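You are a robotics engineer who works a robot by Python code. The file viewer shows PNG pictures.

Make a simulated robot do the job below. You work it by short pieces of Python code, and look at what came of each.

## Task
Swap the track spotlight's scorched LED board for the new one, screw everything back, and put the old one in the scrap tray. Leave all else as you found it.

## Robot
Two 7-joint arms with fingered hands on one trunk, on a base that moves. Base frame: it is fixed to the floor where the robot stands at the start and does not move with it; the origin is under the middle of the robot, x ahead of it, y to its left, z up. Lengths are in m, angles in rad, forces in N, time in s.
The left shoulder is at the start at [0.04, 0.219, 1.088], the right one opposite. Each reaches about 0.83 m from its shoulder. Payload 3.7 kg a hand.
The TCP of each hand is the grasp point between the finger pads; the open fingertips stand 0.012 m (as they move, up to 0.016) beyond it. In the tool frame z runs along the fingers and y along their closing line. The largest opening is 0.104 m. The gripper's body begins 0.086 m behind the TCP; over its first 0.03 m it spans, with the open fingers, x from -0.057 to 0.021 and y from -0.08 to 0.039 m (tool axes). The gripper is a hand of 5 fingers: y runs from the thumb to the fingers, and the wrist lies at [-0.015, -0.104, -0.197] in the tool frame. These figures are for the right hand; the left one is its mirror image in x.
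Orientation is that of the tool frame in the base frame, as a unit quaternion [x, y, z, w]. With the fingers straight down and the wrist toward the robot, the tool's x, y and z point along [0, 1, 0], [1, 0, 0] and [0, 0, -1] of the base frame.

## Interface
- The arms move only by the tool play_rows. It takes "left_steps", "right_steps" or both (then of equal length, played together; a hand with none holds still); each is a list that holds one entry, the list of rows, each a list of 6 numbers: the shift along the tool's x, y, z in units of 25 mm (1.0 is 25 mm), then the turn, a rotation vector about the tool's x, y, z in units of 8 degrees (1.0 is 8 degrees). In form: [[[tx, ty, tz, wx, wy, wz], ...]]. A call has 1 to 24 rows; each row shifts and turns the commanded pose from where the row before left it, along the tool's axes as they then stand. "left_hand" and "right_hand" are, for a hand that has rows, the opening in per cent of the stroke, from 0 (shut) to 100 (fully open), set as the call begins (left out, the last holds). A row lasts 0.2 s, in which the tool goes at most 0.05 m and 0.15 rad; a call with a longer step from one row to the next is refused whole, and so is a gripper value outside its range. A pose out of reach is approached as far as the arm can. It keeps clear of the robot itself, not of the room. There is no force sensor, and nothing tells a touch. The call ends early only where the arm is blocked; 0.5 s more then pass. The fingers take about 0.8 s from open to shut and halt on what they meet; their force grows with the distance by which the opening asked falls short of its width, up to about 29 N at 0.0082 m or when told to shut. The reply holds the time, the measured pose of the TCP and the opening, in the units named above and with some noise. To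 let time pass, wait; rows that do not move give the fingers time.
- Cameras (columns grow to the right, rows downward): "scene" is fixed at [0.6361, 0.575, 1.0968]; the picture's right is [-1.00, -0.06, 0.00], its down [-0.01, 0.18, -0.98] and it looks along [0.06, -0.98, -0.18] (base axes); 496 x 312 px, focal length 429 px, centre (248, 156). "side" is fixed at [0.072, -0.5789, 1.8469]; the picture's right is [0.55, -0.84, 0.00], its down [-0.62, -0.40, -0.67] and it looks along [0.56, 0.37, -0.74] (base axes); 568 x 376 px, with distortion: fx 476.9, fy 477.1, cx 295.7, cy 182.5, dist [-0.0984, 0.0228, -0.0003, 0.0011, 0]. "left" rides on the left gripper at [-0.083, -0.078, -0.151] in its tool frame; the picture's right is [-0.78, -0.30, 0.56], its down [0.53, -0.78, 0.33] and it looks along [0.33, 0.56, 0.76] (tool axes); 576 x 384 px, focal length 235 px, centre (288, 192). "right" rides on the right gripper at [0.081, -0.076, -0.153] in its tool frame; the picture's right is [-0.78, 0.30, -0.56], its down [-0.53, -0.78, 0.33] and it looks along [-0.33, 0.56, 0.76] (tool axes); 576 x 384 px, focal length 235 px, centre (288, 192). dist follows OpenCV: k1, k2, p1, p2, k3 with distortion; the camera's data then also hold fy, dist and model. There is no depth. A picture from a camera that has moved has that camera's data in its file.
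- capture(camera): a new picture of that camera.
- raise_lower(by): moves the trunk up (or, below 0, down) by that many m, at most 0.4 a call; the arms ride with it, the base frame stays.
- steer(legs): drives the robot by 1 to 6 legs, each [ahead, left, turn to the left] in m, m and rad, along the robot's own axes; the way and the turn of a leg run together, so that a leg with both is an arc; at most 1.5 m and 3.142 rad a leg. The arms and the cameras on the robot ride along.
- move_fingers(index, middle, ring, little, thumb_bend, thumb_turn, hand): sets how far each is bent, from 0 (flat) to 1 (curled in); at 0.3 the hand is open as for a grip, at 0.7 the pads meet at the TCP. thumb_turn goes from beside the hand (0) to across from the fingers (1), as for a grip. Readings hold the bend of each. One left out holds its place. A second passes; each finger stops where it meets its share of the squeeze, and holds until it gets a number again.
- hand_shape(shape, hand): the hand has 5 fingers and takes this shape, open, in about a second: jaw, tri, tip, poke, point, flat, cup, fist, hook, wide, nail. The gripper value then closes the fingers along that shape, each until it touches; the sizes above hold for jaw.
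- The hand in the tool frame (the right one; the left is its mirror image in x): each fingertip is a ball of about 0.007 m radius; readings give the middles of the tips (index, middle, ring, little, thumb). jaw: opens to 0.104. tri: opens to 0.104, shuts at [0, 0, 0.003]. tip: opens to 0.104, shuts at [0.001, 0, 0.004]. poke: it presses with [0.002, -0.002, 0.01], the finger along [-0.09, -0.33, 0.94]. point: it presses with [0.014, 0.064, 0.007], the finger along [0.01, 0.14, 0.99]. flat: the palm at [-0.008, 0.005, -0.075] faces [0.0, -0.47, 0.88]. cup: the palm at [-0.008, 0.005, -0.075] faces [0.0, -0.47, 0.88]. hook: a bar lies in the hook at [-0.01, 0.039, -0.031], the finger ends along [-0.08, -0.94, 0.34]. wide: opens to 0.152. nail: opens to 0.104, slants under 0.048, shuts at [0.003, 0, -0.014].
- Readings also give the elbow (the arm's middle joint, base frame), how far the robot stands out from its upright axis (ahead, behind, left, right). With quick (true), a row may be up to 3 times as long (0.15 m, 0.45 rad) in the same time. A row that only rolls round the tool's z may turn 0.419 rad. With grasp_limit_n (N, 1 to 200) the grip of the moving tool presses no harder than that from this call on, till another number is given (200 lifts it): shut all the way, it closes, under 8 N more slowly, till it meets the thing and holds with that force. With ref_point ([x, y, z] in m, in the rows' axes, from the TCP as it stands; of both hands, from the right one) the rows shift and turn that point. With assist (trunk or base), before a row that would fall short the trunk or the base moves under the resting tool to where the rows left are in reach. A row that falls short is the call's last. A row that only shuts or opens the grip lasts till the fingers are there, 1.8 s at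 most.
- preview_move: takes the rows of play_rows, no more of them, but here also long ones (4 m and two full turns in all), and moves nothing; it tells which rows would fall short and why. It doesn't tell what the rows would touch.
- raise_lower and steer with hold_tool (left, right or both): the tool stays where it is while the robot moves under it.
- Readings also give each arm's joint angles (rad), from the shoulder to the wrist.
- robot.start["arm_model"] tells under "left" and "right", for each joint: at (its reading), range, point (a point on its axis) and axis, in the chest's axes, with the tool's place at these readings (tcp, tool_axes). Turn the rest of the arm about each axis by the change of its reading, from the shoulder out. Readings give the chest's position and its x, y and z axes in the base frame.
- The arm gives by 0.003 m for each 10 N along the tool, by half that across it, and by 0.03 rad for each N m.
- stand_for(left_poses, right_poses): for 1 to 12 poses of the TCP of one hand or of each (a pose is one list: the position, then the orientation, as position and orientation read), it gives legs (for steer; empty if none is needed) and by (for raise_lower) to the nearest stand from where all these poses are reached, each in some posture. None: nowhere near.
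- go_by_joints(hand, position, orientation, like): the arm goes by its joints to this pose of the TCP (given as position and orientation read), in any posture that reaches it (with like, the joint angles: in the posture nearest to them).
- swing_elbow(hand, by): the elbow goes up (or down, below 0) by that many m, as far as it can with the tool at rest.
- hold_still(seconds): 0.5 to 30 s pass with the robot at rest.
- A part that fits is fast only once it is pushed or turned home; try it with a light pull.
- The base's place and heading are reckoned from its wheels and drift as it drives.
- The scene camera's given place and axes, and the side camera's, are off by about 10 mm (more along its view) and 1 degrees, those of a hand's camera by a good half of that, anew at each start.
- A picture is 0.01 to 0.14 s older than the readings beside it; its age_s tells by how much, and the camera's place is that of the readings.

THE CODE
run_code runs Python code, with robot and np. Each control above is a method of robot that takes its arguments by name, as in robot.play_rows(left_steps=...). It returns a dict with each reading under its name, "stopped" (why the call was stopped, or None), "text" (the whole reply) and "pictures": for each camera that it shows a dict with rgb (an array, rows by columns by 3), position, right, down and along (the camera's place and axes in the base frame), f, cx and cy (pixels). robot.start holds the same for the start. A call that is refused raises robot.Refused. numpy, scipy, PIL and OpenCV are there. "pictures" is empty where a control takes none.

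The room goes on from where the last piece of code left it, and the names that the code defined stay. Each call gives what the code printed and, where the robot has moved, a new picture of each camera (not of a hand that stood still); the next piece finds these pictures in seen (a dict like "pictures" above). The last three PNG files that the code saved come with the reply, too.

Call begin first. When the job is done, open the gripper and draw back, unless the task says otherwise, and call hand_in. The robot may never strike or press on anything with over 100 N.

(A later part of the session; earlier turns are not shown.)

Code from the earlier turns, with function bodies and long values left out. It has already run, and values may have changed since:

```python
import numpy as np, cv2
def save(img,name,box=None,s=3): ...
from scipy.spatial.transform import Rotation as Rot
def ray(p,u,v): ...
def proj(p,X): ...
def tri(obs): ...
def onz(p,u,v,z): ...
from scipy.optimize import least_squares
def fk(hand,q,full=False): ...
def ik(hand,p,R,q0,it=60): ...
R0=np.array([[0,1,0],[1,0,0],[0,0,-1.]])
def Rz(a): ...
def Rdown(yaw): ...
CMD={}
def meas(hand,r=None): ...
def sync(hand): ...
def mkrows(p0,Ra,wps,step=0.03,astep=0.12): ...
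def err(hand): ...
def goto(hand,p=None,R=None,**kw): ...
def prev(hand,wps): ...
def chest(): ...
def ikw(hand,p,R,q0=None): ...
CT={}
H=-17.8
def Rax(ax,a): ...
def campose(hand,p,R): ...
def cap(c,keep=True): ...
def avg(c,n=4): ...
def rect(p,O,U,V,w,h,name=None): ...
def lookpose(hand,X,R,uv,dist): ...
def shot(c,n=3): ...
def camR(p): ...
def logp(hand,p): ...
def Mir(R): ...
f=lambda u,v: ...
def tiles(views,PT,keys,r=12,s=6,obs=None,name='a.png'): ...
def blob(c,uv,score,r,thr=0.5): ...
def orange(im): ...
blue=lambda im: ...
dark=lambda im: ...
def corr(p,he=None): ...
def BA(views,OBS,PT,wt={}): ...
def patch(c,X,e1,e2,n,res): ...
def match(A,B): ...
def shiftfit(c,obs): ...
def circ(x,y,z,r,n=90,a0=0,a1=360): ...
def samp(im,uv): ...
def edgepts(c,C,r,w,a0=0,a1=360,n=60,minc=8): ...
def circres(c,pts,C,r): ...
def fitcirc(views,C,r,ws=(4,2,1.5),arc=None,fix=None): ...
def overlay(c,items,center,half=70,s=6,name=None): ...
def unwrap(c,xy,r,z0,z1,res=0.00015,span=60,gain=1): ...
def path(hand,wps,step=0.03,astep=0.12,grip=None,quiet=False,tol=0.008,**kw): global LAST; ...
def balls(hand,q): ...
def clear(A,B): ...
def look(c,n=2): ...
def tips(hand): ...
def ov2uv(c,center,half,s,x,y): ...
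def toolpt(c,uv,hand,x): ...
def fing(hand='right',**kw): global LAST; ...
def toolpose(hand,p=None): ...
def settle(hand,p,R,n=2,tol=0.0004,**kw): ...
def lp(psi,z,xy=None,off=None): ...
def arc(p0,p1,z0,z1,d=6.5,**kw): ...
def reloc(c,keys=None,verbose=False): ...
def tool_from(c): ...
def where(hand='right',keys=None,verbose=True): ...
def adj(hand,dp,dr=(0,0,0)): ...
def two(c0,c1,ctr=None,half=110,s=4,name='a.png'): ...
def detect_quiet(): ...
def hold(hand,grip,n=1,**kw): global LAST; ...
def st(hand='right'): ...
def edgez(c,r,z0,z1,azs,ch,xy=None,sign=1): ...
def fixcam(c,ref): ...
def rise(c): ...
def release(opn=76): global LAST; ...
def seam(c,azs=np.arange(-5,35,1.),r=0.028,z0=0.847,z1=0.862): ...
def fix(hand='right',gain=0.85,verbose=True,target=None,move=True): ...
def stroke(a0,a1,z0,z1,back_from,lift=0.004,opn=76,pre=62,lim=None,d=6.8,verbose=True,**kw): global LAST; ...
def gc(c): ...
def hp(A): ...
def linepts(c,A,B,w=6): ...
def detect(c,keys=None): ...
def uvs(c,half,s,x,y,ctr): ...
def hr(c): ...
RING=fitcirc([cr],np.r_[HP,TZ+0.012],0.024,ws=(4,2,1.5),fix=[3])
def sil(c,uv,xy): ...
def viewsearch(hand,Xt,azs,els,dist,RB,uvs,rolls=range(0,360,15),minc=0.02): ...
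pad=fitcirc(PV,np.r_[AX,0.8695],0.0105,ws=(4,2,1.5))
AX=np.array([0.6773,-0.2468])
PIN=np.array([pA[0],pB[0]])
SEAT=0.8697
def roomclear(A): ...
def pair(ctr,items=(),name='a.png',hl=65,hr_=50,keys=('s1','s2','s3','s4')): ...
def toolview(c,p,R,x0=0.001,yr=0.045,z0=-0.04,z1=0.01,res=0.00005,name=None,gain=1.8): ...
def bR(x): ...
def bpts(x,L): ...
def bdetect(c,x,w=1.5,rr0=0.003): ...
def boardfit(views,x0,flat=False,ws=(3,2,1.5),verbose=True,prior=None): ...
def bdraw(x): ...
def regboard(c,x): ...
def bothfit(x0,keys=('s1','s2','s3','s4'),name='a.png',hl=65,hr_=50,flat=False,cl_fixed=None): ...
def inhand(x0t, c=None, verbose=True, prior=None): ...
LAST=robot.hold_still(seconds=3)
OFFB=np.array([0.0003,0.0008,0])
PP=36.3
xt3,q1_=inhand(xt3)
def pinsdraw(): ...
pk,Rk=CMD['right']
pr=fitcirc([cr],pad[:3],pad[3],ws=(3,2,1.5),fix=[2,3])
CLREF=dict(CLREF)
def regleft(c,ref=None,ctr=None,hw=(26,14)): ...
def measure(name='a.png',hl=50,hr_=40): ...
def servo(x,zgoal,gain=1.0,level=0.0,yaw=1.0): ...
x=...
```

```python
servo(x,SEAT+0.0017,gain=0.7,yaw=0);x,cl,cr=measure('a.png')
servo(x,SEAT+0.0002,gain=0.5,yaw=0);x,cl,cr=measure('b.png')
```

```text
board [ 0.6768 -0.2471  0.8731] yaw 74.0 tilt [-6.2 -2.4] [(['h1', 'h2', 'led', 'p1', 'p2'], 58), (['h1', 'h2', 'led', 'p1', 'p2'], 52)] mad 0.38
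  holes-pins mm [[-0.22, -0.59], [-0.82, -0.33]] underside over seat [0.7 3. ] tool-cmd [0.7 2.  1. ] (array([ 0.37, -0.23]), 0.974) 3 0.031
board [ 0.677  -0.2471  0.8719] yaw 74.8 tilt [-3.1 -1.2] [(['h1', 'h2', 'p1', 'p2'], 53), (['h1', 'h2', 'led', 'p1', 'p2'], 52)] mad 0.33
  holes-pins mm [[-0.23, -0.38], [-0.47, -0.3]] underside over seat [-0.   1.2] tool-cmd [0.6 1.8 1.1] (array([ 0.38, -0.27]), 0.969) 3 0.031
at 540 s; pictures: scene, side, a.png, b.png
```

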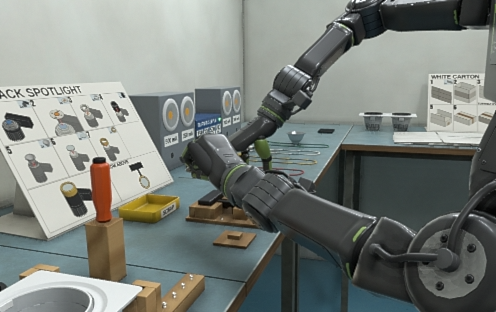

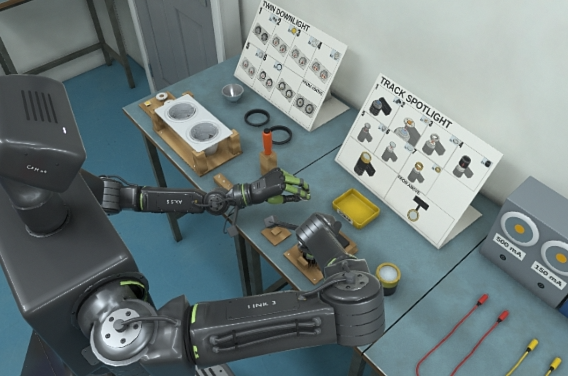

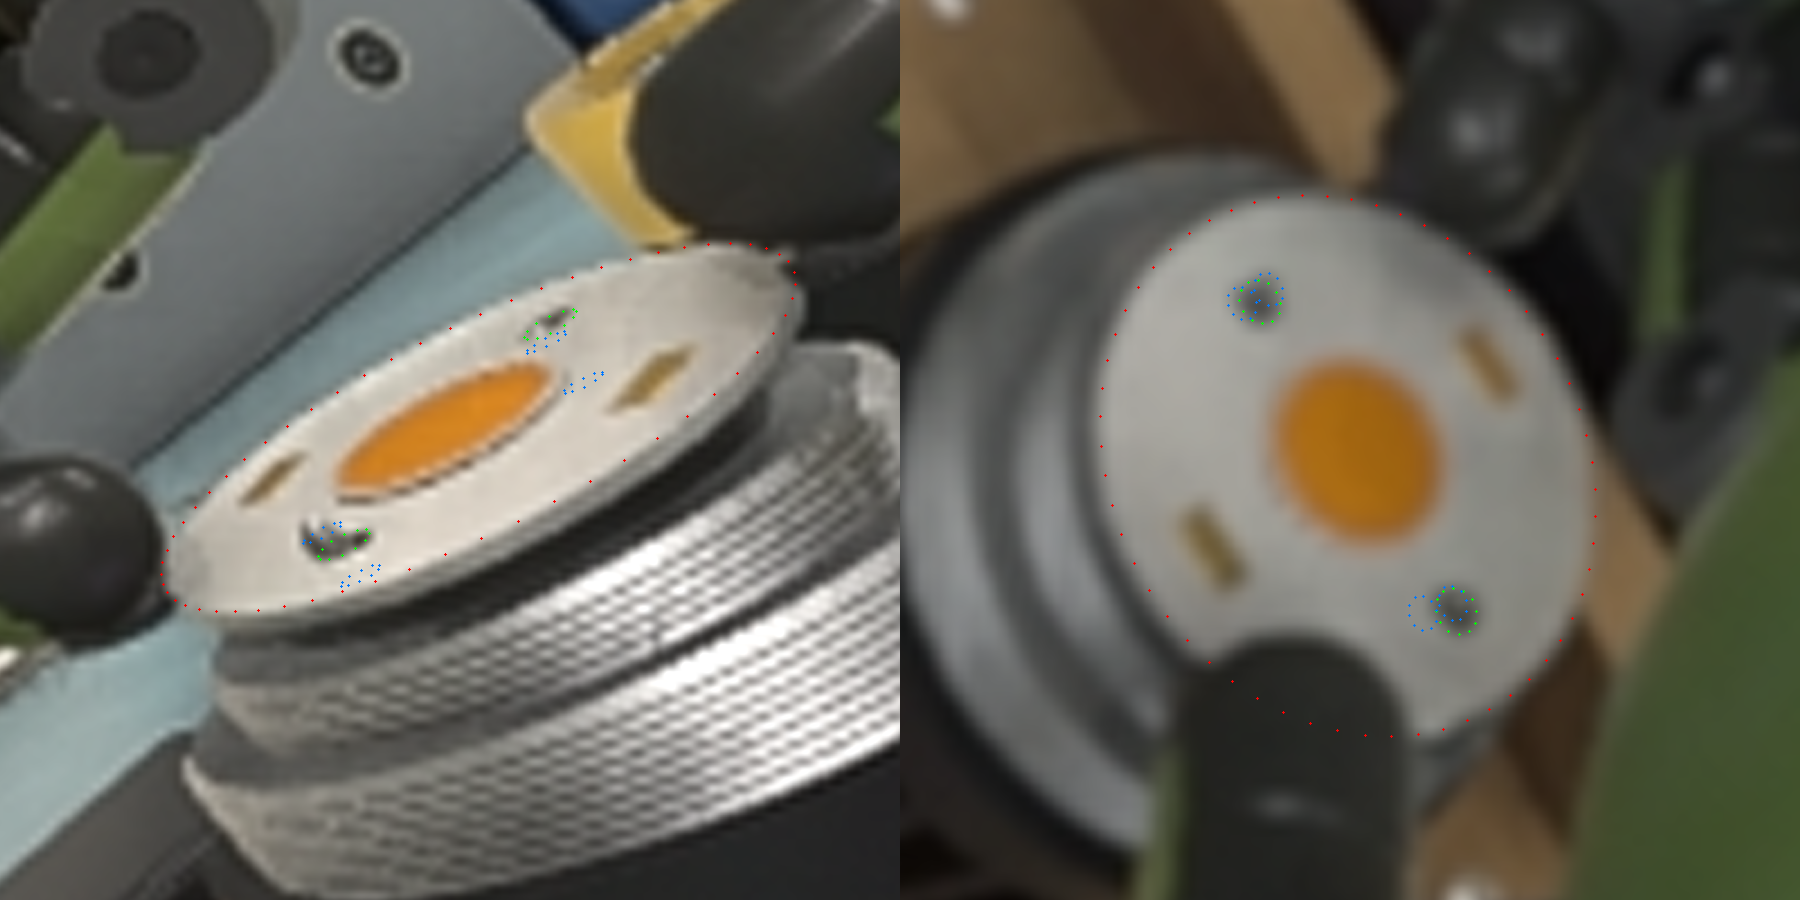

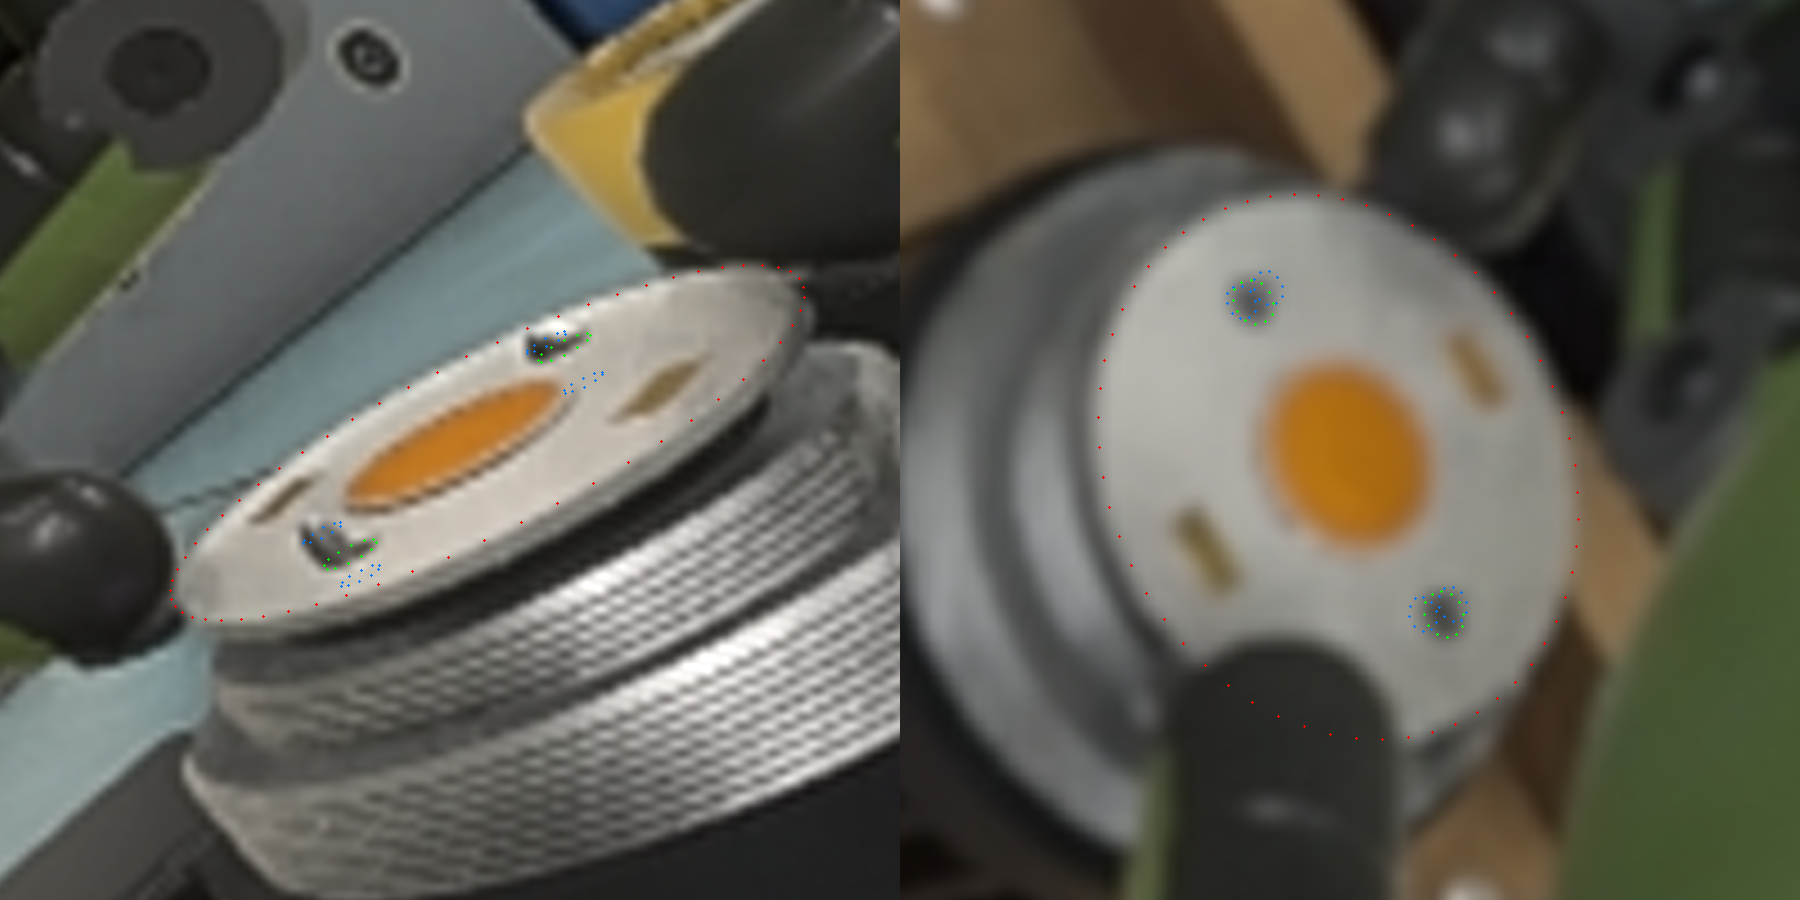

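```python
hold('right',40,3);hold('right',47,2,grasp_limit_n=10)
goto('right',*lp(PP,0.895,AX,OFFB),step=0.006)
cr=reloc(look('right',4));cl=regleft(look('left',4))
x=boardfit([cl,cr],[*AX,0.8713,np.radians(75.3),0,0]);hh=bpts(x,[[.0125,0,-.0016],[-.0125,0,-.0016]]);print(np.round((hh[:,:2]-PIN[:,:2])*1000,2),np.round((hh[:,2]-SEAT)*1000,1))
save(np.hstack([overlay(cl,[],np.r_[AX,0.872],50,9),overlay(cr,[],np.r_[AX,0.872],40,11.25)]),'a.png',s=1)
```

```text
gap 0.0423 tips [[1.3, 27.8, -13.8], [-8.6, -4.6, -47.1], [-25.2, -5.5, -56.0], [1.9, -28.1, -14.9]] err [-0.   2.7  1.1] [ 0.05 -0.16 -0.06] None
gap 0.0495 tips [[0.9, 31.2, -12.3], [-8.6, -4.6, -47.1], [-25.2, -7.2, -55.9], [1.1, -32.1, -14.0]] err [-0.   2.7  1.1] [ 0.05 -0.16 -0.06] None
right at [ 0.677  -0.2463  0.895 ] err mm [0.4 1.  0. ] deg [-0.03  0.16  0.14] gap 0.0494
board [ 0.6774 -0.2474  0.8707] yaw 75.6 tilt [-0.3  0.4] [(['h1', 'h2', 'p1'], 49), (['h1', 'h2', 'led', 'p1', 'p2'], 55)] mad 0.25
[[ 0.01 -0.58]
 [ 0.15 -0.63]] [-0.7 -0.5]
at 544 s; pictures: scene, right, side, a.png
```

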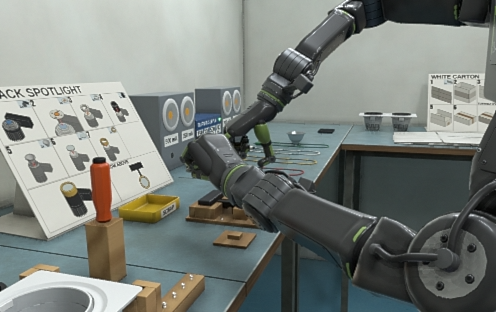

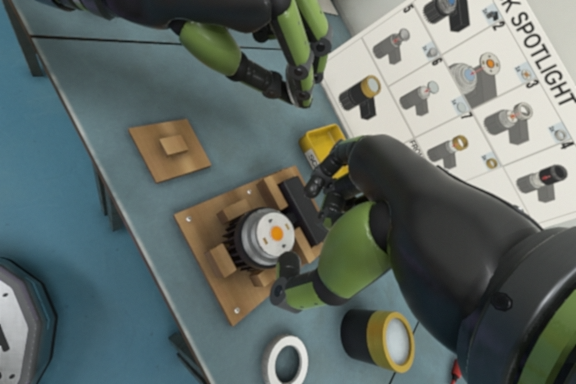

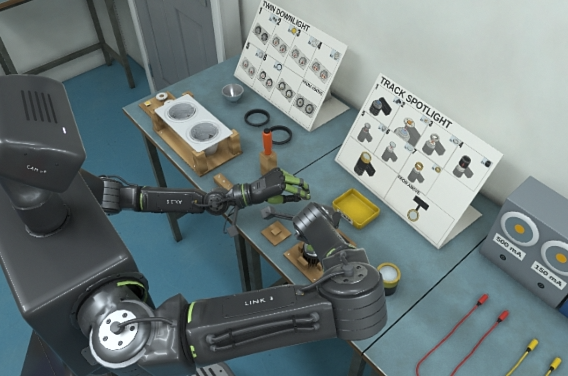

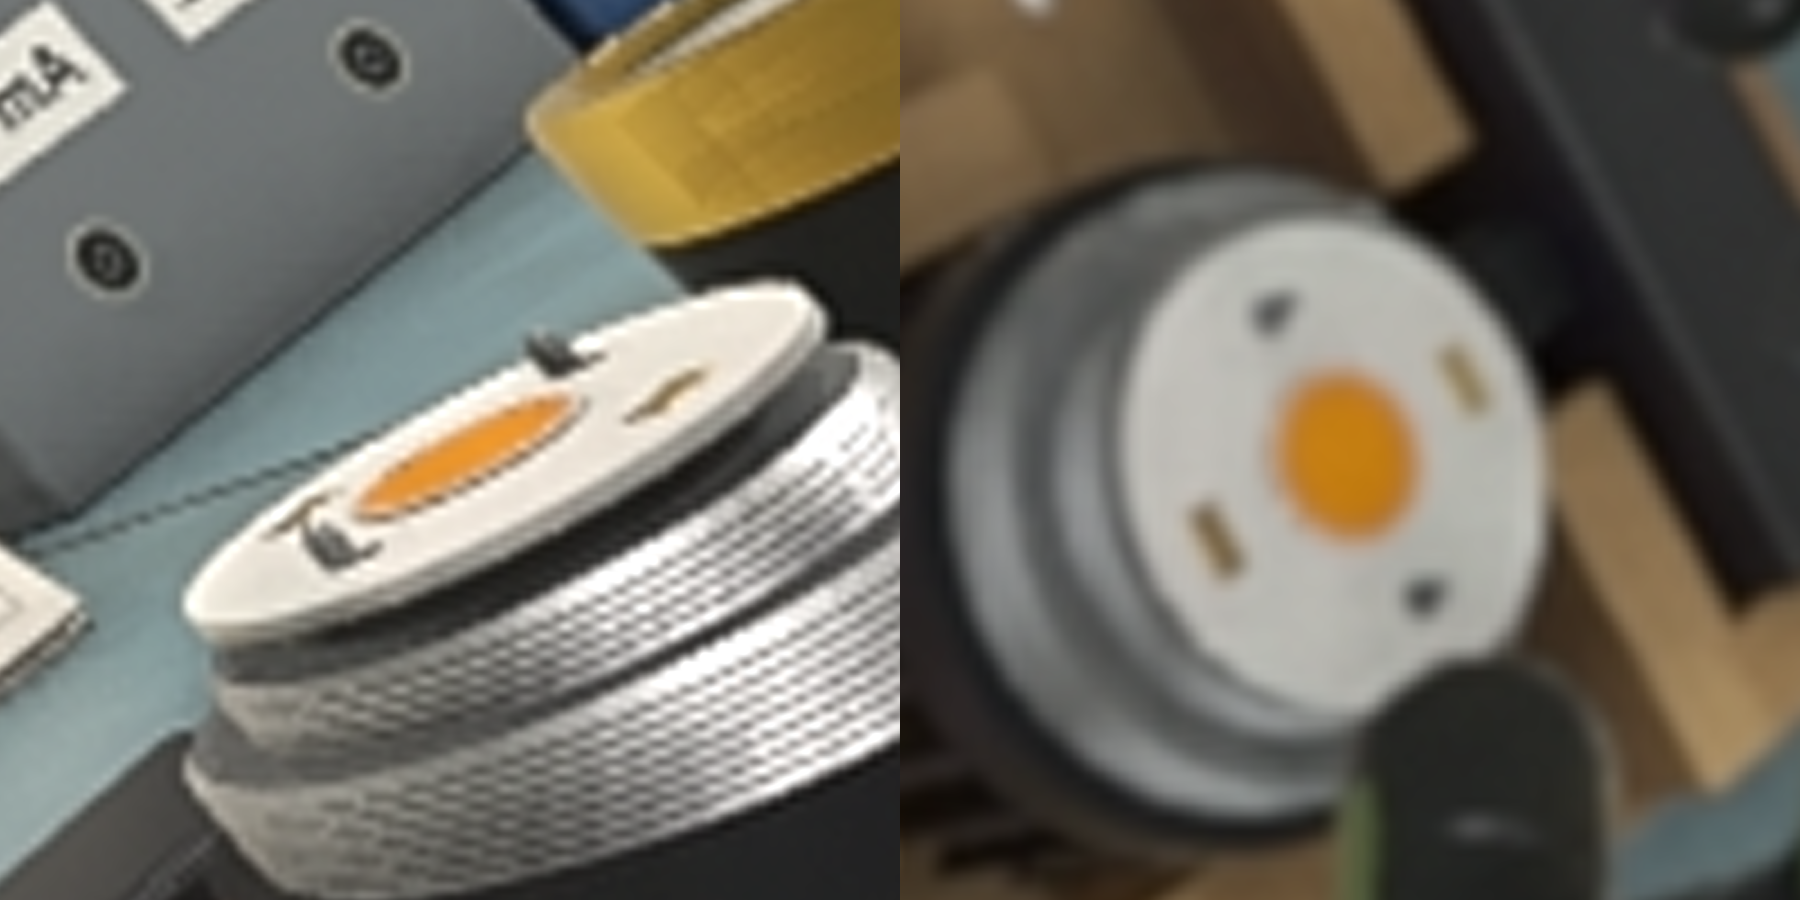

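```python
goto('right',*lp(20,0.92,AX,OFFB))
LAST=robot.hand_shape(shape='tri',hand='right')
RB=[]
for a in(-60,-40,-20,0,20,35):
    for z in(0.873,0.93):
        RB.append(balls('right',ikw('right',*lp(a,z))[0]))
RB=np.vstack(RB);B=balls('left',LAST['left_joint angles']);print('now',clear(B,RB))
pl_,Rl_=CMD['left'];dv=cl['position']-np.r_[AX,0.872];dv/=np.linalg.norm(dv)
pn=pl_+0.03*dv;Rn=Rz(-7)@Rl_;pn=pn+Rl_@CT['left'][0]-Rn@CT['left'][0]
q,ok=ikw('left',pn,Rn);B=balls('left',q);print(pn,ok,clear(B,RB),roomclear(B),proj(campose('left',pn,Rn),[np.r_[AX,0.86],np.r_[AX,0.92]]))
if ok and clear(B,RB)>0.02 and roomclear(B)>0.02: goto('left',pn,Rn,step=0.015)
HP=RING[:2]
path('right',[lp(-10,0.91,HP),lp(-10,0.835,HP)],grip=66);fix();print()
cr=reloc(look('right',3),verbose=True);x=fitcirc([cr],np.r_[HP,0.8138],0.024,ws=(3,2,1.5),fix=[2,3]);HP=x[:2]
overlay(cr,[circ(*x)],x[:3],60,7,'a.png');
```

```text
right at [ 0.6795 -0.2447  0.921 ] err mm [3.  2.4 1. ] deg [ 0.17 -0.16  0.23] gap 0.0494
now 0.017758353365781826
[ 0.7382 -0.1569  0.9244] True 0.007658887967234296 0.05591851074865994 [[450.649  224.1788]
 [398.8239 162.4158]]
right at [ 0.6232 -0.3582  0.8363] err mm [-0.3  1.1  1.3] deg [-0.16  0.04  0.32] gap 0.0711
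fix [0.3 1.1 1.3] [-0.11  0.    0.37] 3 | 
reloc ['s2', 's3', 's4'] [ 0.09  0.98 -0.01  0.26  0.19  3.23] res [ 0.11 -0.03 -0.07  0.06 -0.07 -0.06]
circle [ 0.6236 -0.3593  0.8138  0.024 ] mad mm 0.16
at 550 s; pictures: scene, right, side, a.png
```

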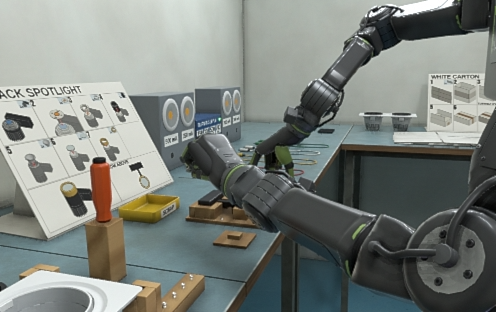

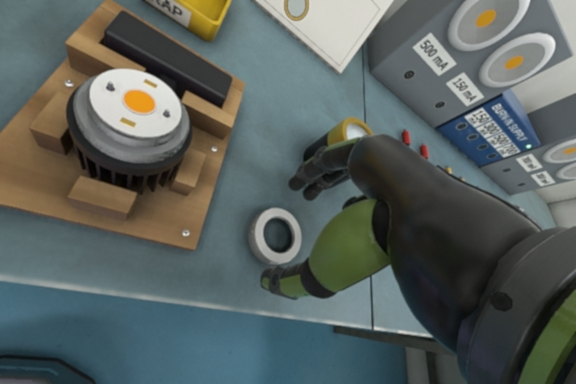

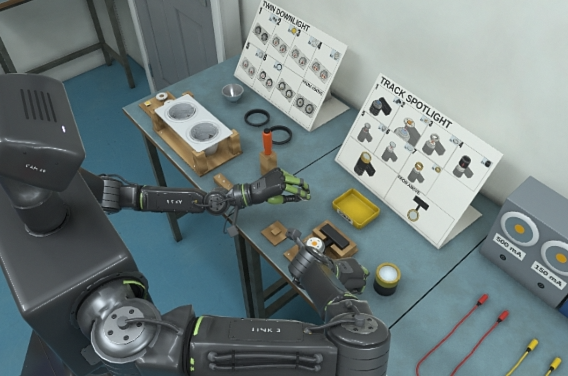

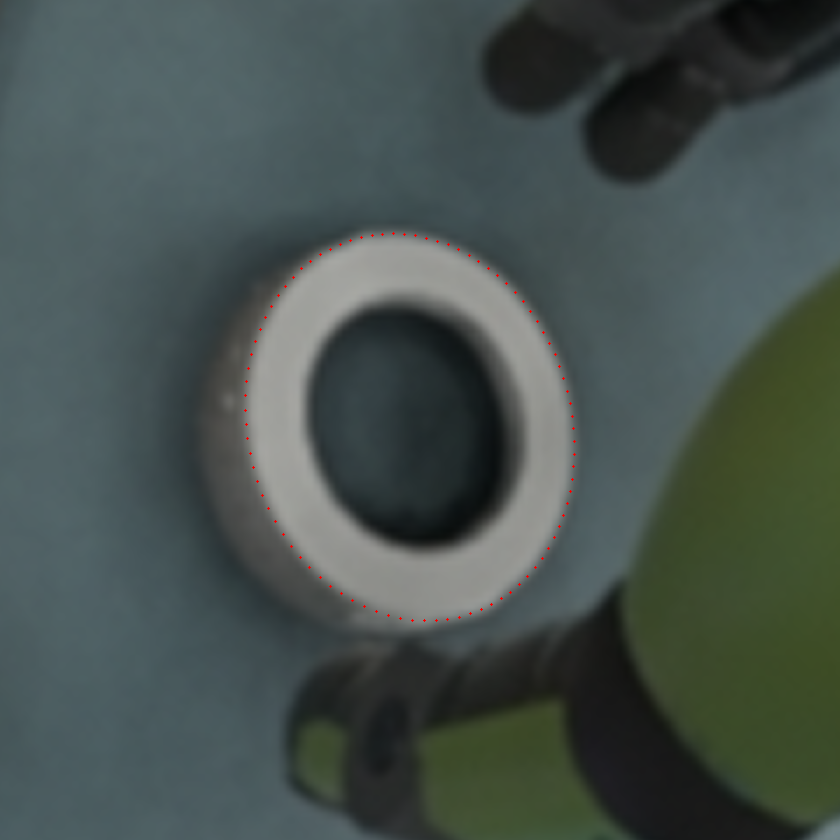

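```python
out=viewsearch('left',np.r_[AX,0.87],(135,150,160),(14,20),0.225,RB,((450,200),(420,270),(480,120),(470,250),(480,190)),minc=0.02)
out=[o for o in out if o[5]<45]
for o in out[:6]:print(o[:7],np.round(o[8],2),np.round(Rz(-H)@o[7][:,2],2))
OBSL=(out[0][6],out[0][7]);print(prev('left',[OBSL]));goto('left',*OBSL,step=0.015)
B=balls('left',LAST['left_joint angles']);print(LAST['left_elbow'],roomclear(B),clear(B,RB))
fix(target=lp(-10,0.8142,HP));fix();print()
hold('right',54,1);hold('right',0,3,grasp_limit_n=10)
goto('right',*lp(-10,0.83,HP),step=0.005);st()
path('right',[lp(-10,0.905,HP),lp(30,0.905)],step=0.02,astep=0.08);fix();st()
cr=reloc(look('right',4),verbose=True);cl=reloc(look('left',4),verbose=True)
save(np.hstack([overlay(cl,[circ(*AX,0.8615,0.0247)],np.r_[AX,0.885],75,6),overlay(cr,[],np.r_[AX,0.89],50,9)]),'a.png',s=1)
```

```text
(0.041, 0.44, 150, 20, (470, 250), 31, array([ 0.7138, -0.1286,  0.9053])) [-0.11  0.04 -0.36  1.83 -1.34 -0.15  1.71] [ 0.79 -0.4  -0.47]
(0.036, 0.53, 135, 20, (470, 250), 23, array([ 0.7433, -0.1444,  0.9112])) [ 0.21  0.41 -0.63  1.69 -1.7  -0.15  2.47] [ 0.66 -0.59 -0.46]
(0.037, 0.52, 160, 14, (470, 250), 34, array([ 0.6906, -0.1234,  0.9037])) [-0.11  0.11 -0.57  1.78 -1.88 -0.55  2.22] [ 0.89 -0.27 -0.37]
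(0.036, 0.38, 135, 20, (480, 190), 18, array([ 0.7474, -0.1292,  0.8991])) [ 0.03 -0.02 -0.12  1.78 -2.17  0.43  2.35] [ 0.66 -0.44 -0.61]
(0.033, 0.43, 135, 14, (480, 120), 15, array([ 0.7535, -0.114 ,  0.9065])) [ 0.02  0.02 -0.15  1.82 -2.22  0.4   2.08] [ 0.77 -0.25 -0.59]
(0.032, 0.47, 135, 14, (450, 200), 13, array([ 0.739 , -0.1436,  0.8981])) [ 0.29  0.51 -0.77  1.67 -1.83 -0.19  2.53] [ 0.67 -0.54 -0.51]
every row is in reach
left fingertips at the last pose, as now bent (base frame): [[0.714, -0.137, 0.91], [0.724, -0.123, 0.904], [0.683, -0.068, 0.923], [0.684, -0.055, 0.92], [0.711, -0.13, 0.899]]
left at [ 0.7123 -0.1293  0.9071] err mm [-1.5 -0.7  1.8] deg [-0.23  0.16 -0.06] gap 0.0
[0.342, 0.2234, 0.8885] 0.0438521774508457 0.04272396648020324
fix [0.6 0.8 0.4] [ 0.03  0.04 -0.14] 3 | fix [ 0.9  0.1 -1.6] [ 0.13  0.04 -0.17] 2 | 
gap 0.0545 tips [[7.5, 34.4, 4.0], [-8.3, 33.9, 4.3], [-25.2, -7.2, -55.9], [0.3, -34.2, 3.4]] err [ 0.4 -0.3 -1.2] [ 0.1   0.06 -0.19] None
gap 0.0406 tips [[8.8, 24.9, 3.9], [-9.6, 26.3, 3.7], [-24.7, -5.8, -63.2], [-0.2, -30.8, 2.5]] err [0.4 0.  0.7] [-0.   -0.   -0.19] None
right at [ 0.6224 -0.3587  0.8312] err mm [-0.9  0.5  1.2] deg [ 0.1   0.06 -0.19] gap 0.0398
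gap 0.0398 tips [[8.8, 24.9, 3.9], [-9.6, 26.3, 3.7], [-26.9, -5.2, -65.9], [-0.2, -30.8, 2.5]] err [-0.9  0.5  1.2] [ 0.1   0.06 -0.19]
right at [ 0.6769 -0.2447  0.9037] err mm [-0.1  2.2 -1.3] deg [-0.23 -0.11 -0.27] gap 0.0399
fix [0.4 1.7 0.1] [-0.23 -0.1  -0.21] 3 | gap 0.0399 tips [[8.8, 24.9, 3.9], [-9.6, 26.3, 3.7], [-26.9, -5.2, -65.9], [-0.2, -30.8, 2.5]] err [ 1.4 -0.4  1. ] [0.23 0.11 0.14]
reloc ['s1', 's2', 's3'] [-0.89 -0.09  0.36 -0.08  0.34 -0.32] res [-0.02  0.05 -0.04  0.05  0.07 -0.1 ]
reloc ['s3'] [-0.21 -0.81  0.26 -0.47 -0.07 -0.59] res [ 0.03 -0.02]
at 561 s; pictures: scene, right, left, side, a.png
```

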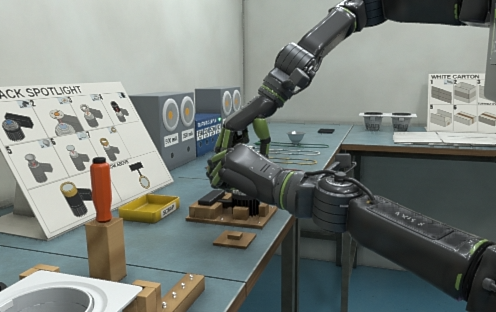

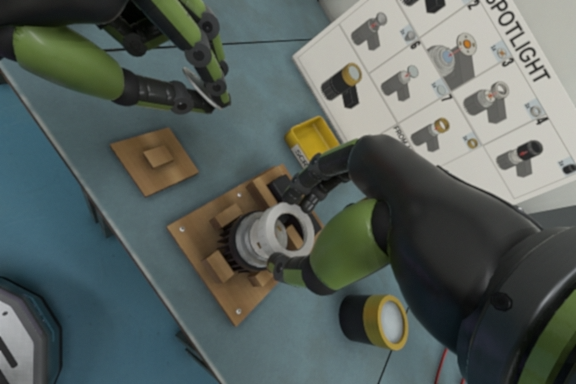

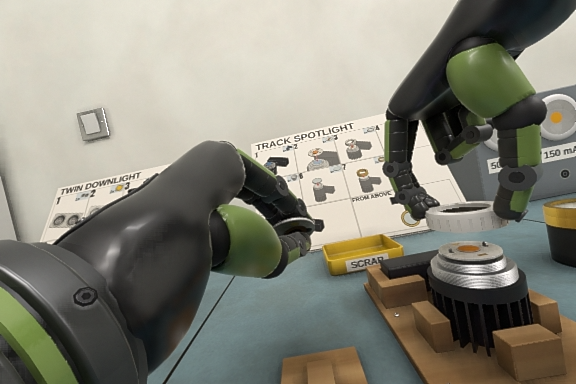

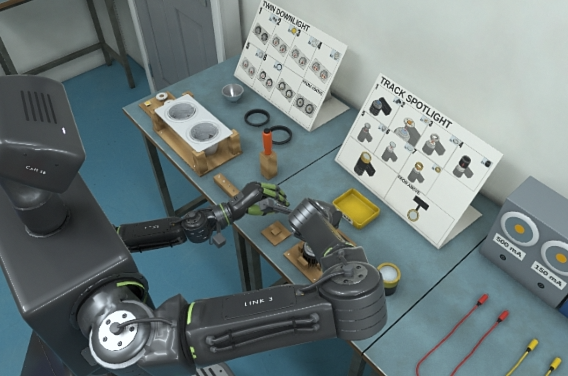

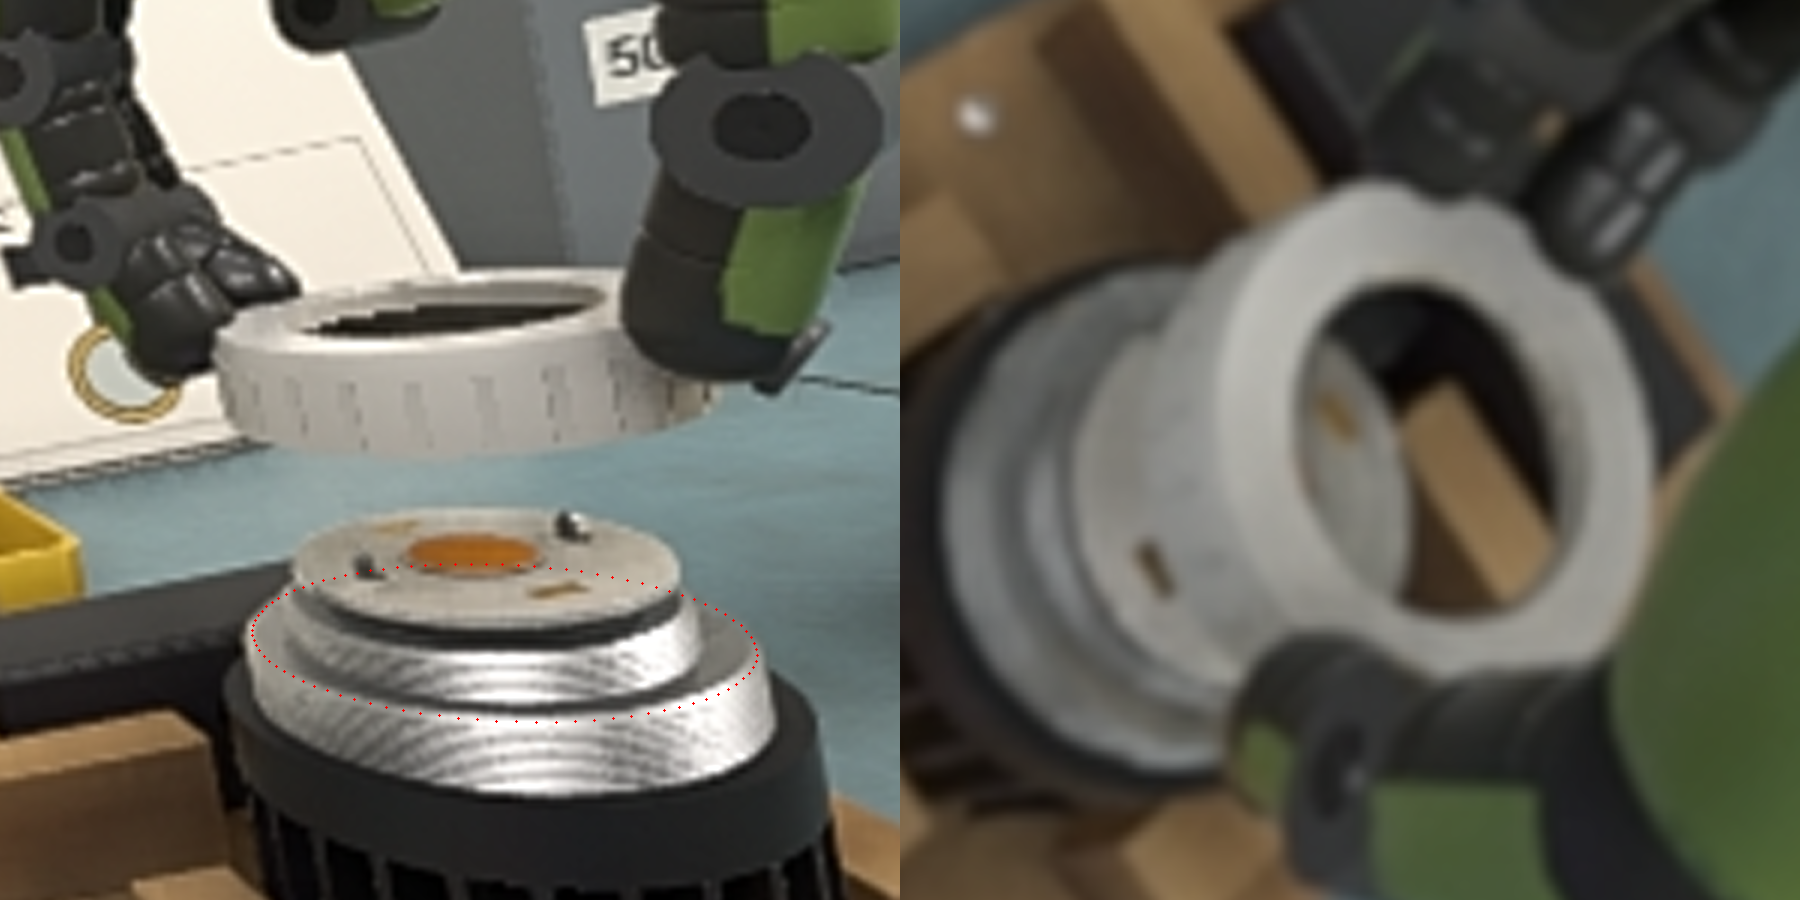

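```python
def rpts(x,r,dz=0,n=60,a0=0,a1=360): return x[:3]+circ(0,0,dz,r,n,a0,a1)@Rot.from_rotvec([x[3],x[4],0]).as_matrix().T
def ringfit(views,x0,circs,ws=(4,3,2,1.5),verbose=True,minc=10):
    x=np.array(x0,float)
    for w in ws:
        D=[]
        for c in views:
            im=c['rgb'].astype(np.float32);az=np.degrees(np.arctan2(*(c['position'][:2]-x[:2])[::-1]))
            for r,dz,arc_ in circs:
                a0,a1=az+arc_[0],az+arc_[1];n=int((a1-a0)/5);P0=proj(c,rpts(x,r,dz,n,a0,a1));P1=proj(c,rpts(x,r,dz,n,a0+1,a1+1));I=[];Q=[];N=[]
                for j,(p,p1) in enumerate(zip(P0,P1)):
                    t=(p1-p)/np.linalg.norm(p1-p);nn=np.array([t[1],-t[0]]);s=np.arange(-w-.5,w+.51,.25)
                    v=samp(im,(p+s[:,None]*nn)[None])[0];g=np.linalg.norm(v[4:]-v[:-4],axis=1);k=g.argmax()
                    if g[k]<minc or k in(0,len(g)-1):continue
                    ww=np.clip(g-0.6*g[k],0,None)*(abs(np.arange(len(g))-k)<6);I.append(j);Q.append(p+nn*(ww@s[2:-2])/ww.sum());N.append(nn)
                if I:D.append((c,r,dz,n,a0,a1,I,np.array(Q),np.array(N)))
        s=least_squares(lambda x:np.concatenate([((proj(c,rpts(x,r,dz,n,a0,a1))[I]-Q)*N).sum(1) for c,r,dz,n,a0,a1,I,Q,N in D]),x,x_scale=[.001]*3+[.03]*2,loss='cauchy',f_scale=0.35);x=s.x
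    if verbose:print('ring',np.round(x[:3],4),'off',np.round((x[:2]-AX)*1000,2),'tilt',np.round(np.degrees(x[3:]),1),'mad %.2f'%np.median(abs(s.fun)),len(s.fun))
    return x
HC=[(0.024,0,(0,360)),(0.0165,0,(0,360)),(0.0242,-0.012,(-70,70))]
xn=boardfit([cl],[*AX,0.8707,np.radians(75.3),0,0],flat=True,prior=(np.r_[AX,0.8707],np.array([.002,.002,.002])))
CL2=dict(cl);dd=proj(cl,xn[:3])-proj(cl,[0.6774,-0.2472,0.8708]);CL2['cx']+=dd[0];CL2['cy']+=dd[1];print(dd)
p,R=tool_from(cr);xr=ringfit([CL2,cr],np.r_[p-[0,0,0.002],0,0],HC)
def showring(xr,cl,cr,circs,name='a.png',hl=60,hr_=45):
    it=[rpts(xr,r,dz) for r,dz,_ in circs];ctr=(xr[:3]+np.r_[AX,0.865])/2
    save(np.hstack([overlay(cl,it,ctr,hl,450/hl),overlay(cr,it,ctr,hr_,450/hr_)]),name,s=1)
showring(xr,CL2,cr,HC);print(R.T@(xr[:3]-p))
```

```text
board [ 0.6773 -0.2471  0.8712] yaw 74.9 tilt [-0. -0.] [(['h1', 'h2', 'led', 'p1', 'p2'], 49)] mad 0.19
[-0.1004 -0.4946]
ring [ 0.6784 -0.2498  0.9018] off [ 1.12 -2.97] tilt [0.4 1. ] mad 0.19 253
[-0.002  -0.0002  0.0034]
at 561 s; pictures: a.png
```

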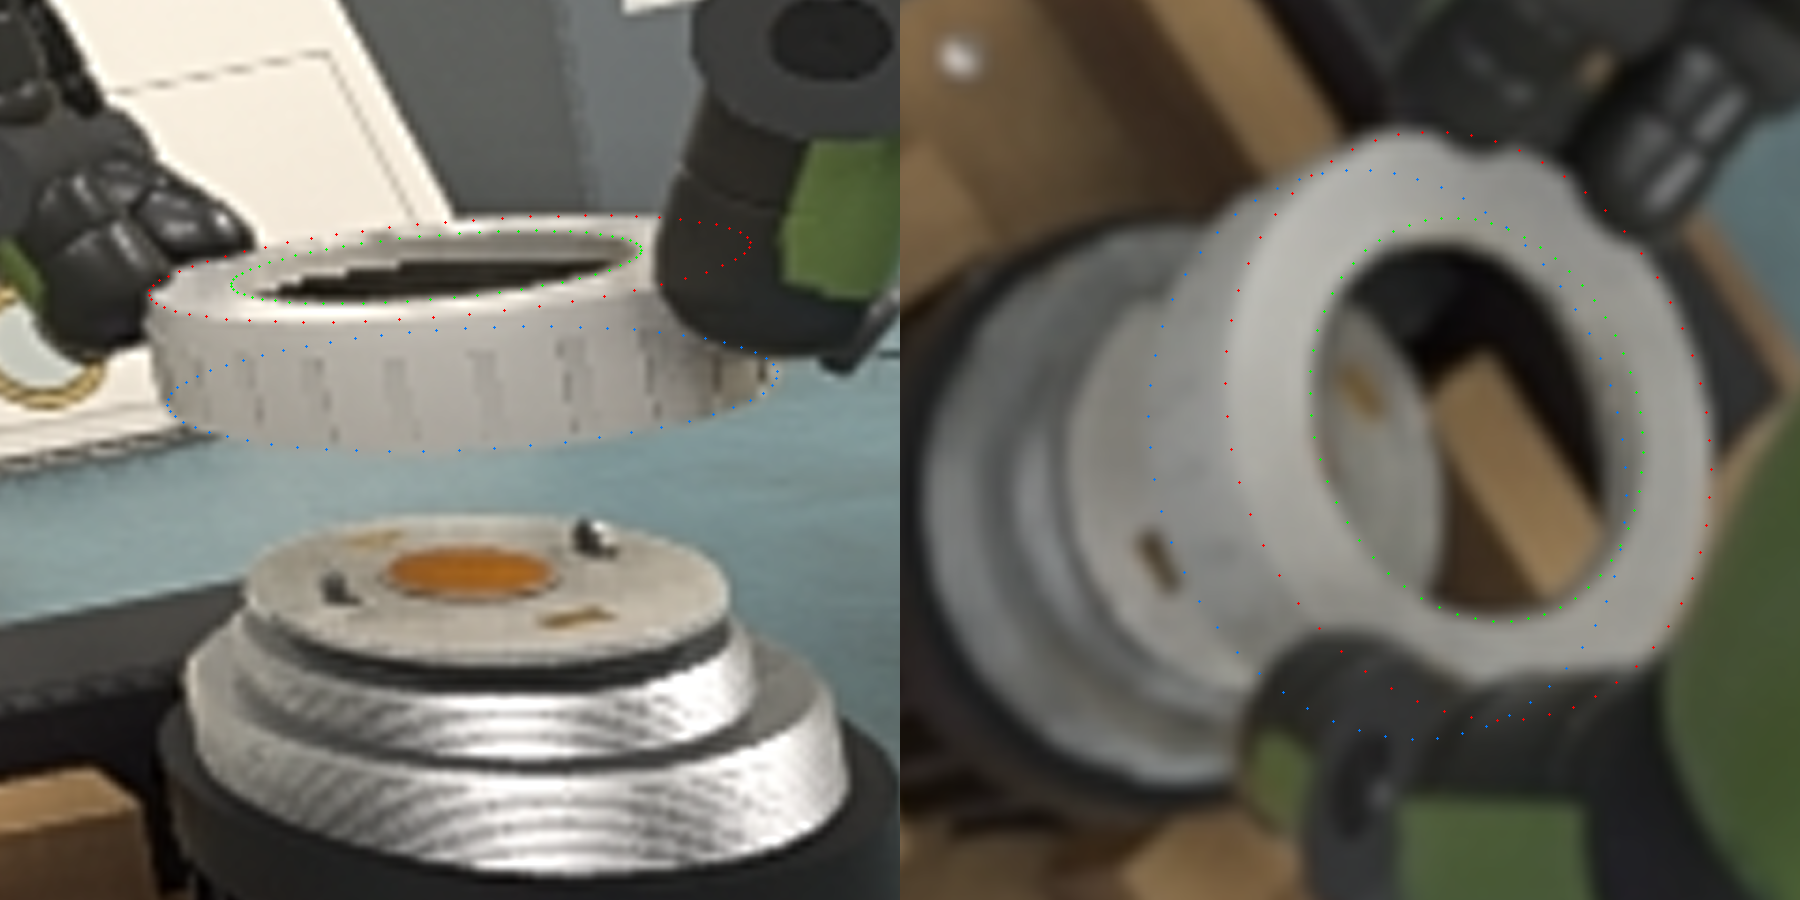

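```python
def rmeasure(xguess,circs,name='a.png',ws=(3,2,1.5),**kw):
    cr=reloc(look('right',3));cl=regleft(look('left',3),CL2)
    xr=ringfit([cl,cr],xguess,circs,ws=ws);p,R=tool_from(cr);print('   in tool',np.round(R.T@(xr[:3]-p)*1000,1),'tool z %.4f'%p[2],cl['reg'],cr['n'],LAST['right_finger_gap'])
    if name:showring(xr,cl,cr,circs,name,**kw)
    return xr,cl,cr
def rservo(xr,ztop,gain=0.9,level=0.0,depth=0.012,step=0.003):
    Rr=Rot.from_rotvec([xr[3],xr[4],0]).as_matrix();b=xr[:3]-Rr[:,2]*depth;p,R=CMD['right']
    dR=Rot.from_rotvec(np.r_[-level*xr[3:],0]).as_matrix();d=np.r_[gain*(AX-b[:2]),ztop-depth-b[2]]
    goto('right',b+dR@(p-b)+d,dR@R,step=step,astep=0.02,quiet=True)
    return np.r_[b+dR@(xr[:3]-b)+d,xr[3:]*(1-level)]
g=rservo(xr,0.8875,gain=1,level=0.7,step=0.005);xr,cl,cr=rmeasure(g,HC)
g=rservo(xr,0.8845);xr,cl,cr=rmeasure(g,HC)
if np.linalg.norm(xr[:2]-AX)<0.001:
    g=rservo(xr,0.8805);xr,cl,cr=rmeasure(g,HC,'b.png')
```

```text
ring [ 0.6751 -0.2469  0.8869] off [-2.18 -0.07] tilt [-0.9 -0.7] mad 0.18 278
   in tool [-2.4 -0.6  3.3] tool z 0.8903 (array([0.29, 0.07]), 0.992) 3 0.0395
ring [ 0.6776 -0.2463  0.8849] off [0.27 0.45] tilt [-0.9 -0.9] mad 0.18 275
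   in tool [-2.8 -0.3  4.1] tool z 0.8890 (array([0.23, 0.06]), 0.994) 3 0.0395
ring [ 0.6767 -0.2474  0.8801] off [-0.57 -0.63] tilt [-0.7 -0.8] mad 0.21 287
   in tool [-2.3 -0.7  3.3] tool z 0.8834 (array([0.07, 0.42]), 0.994) 3 0.0395
at 564 s; pictures: scene, right, side, a.png, b.png
```

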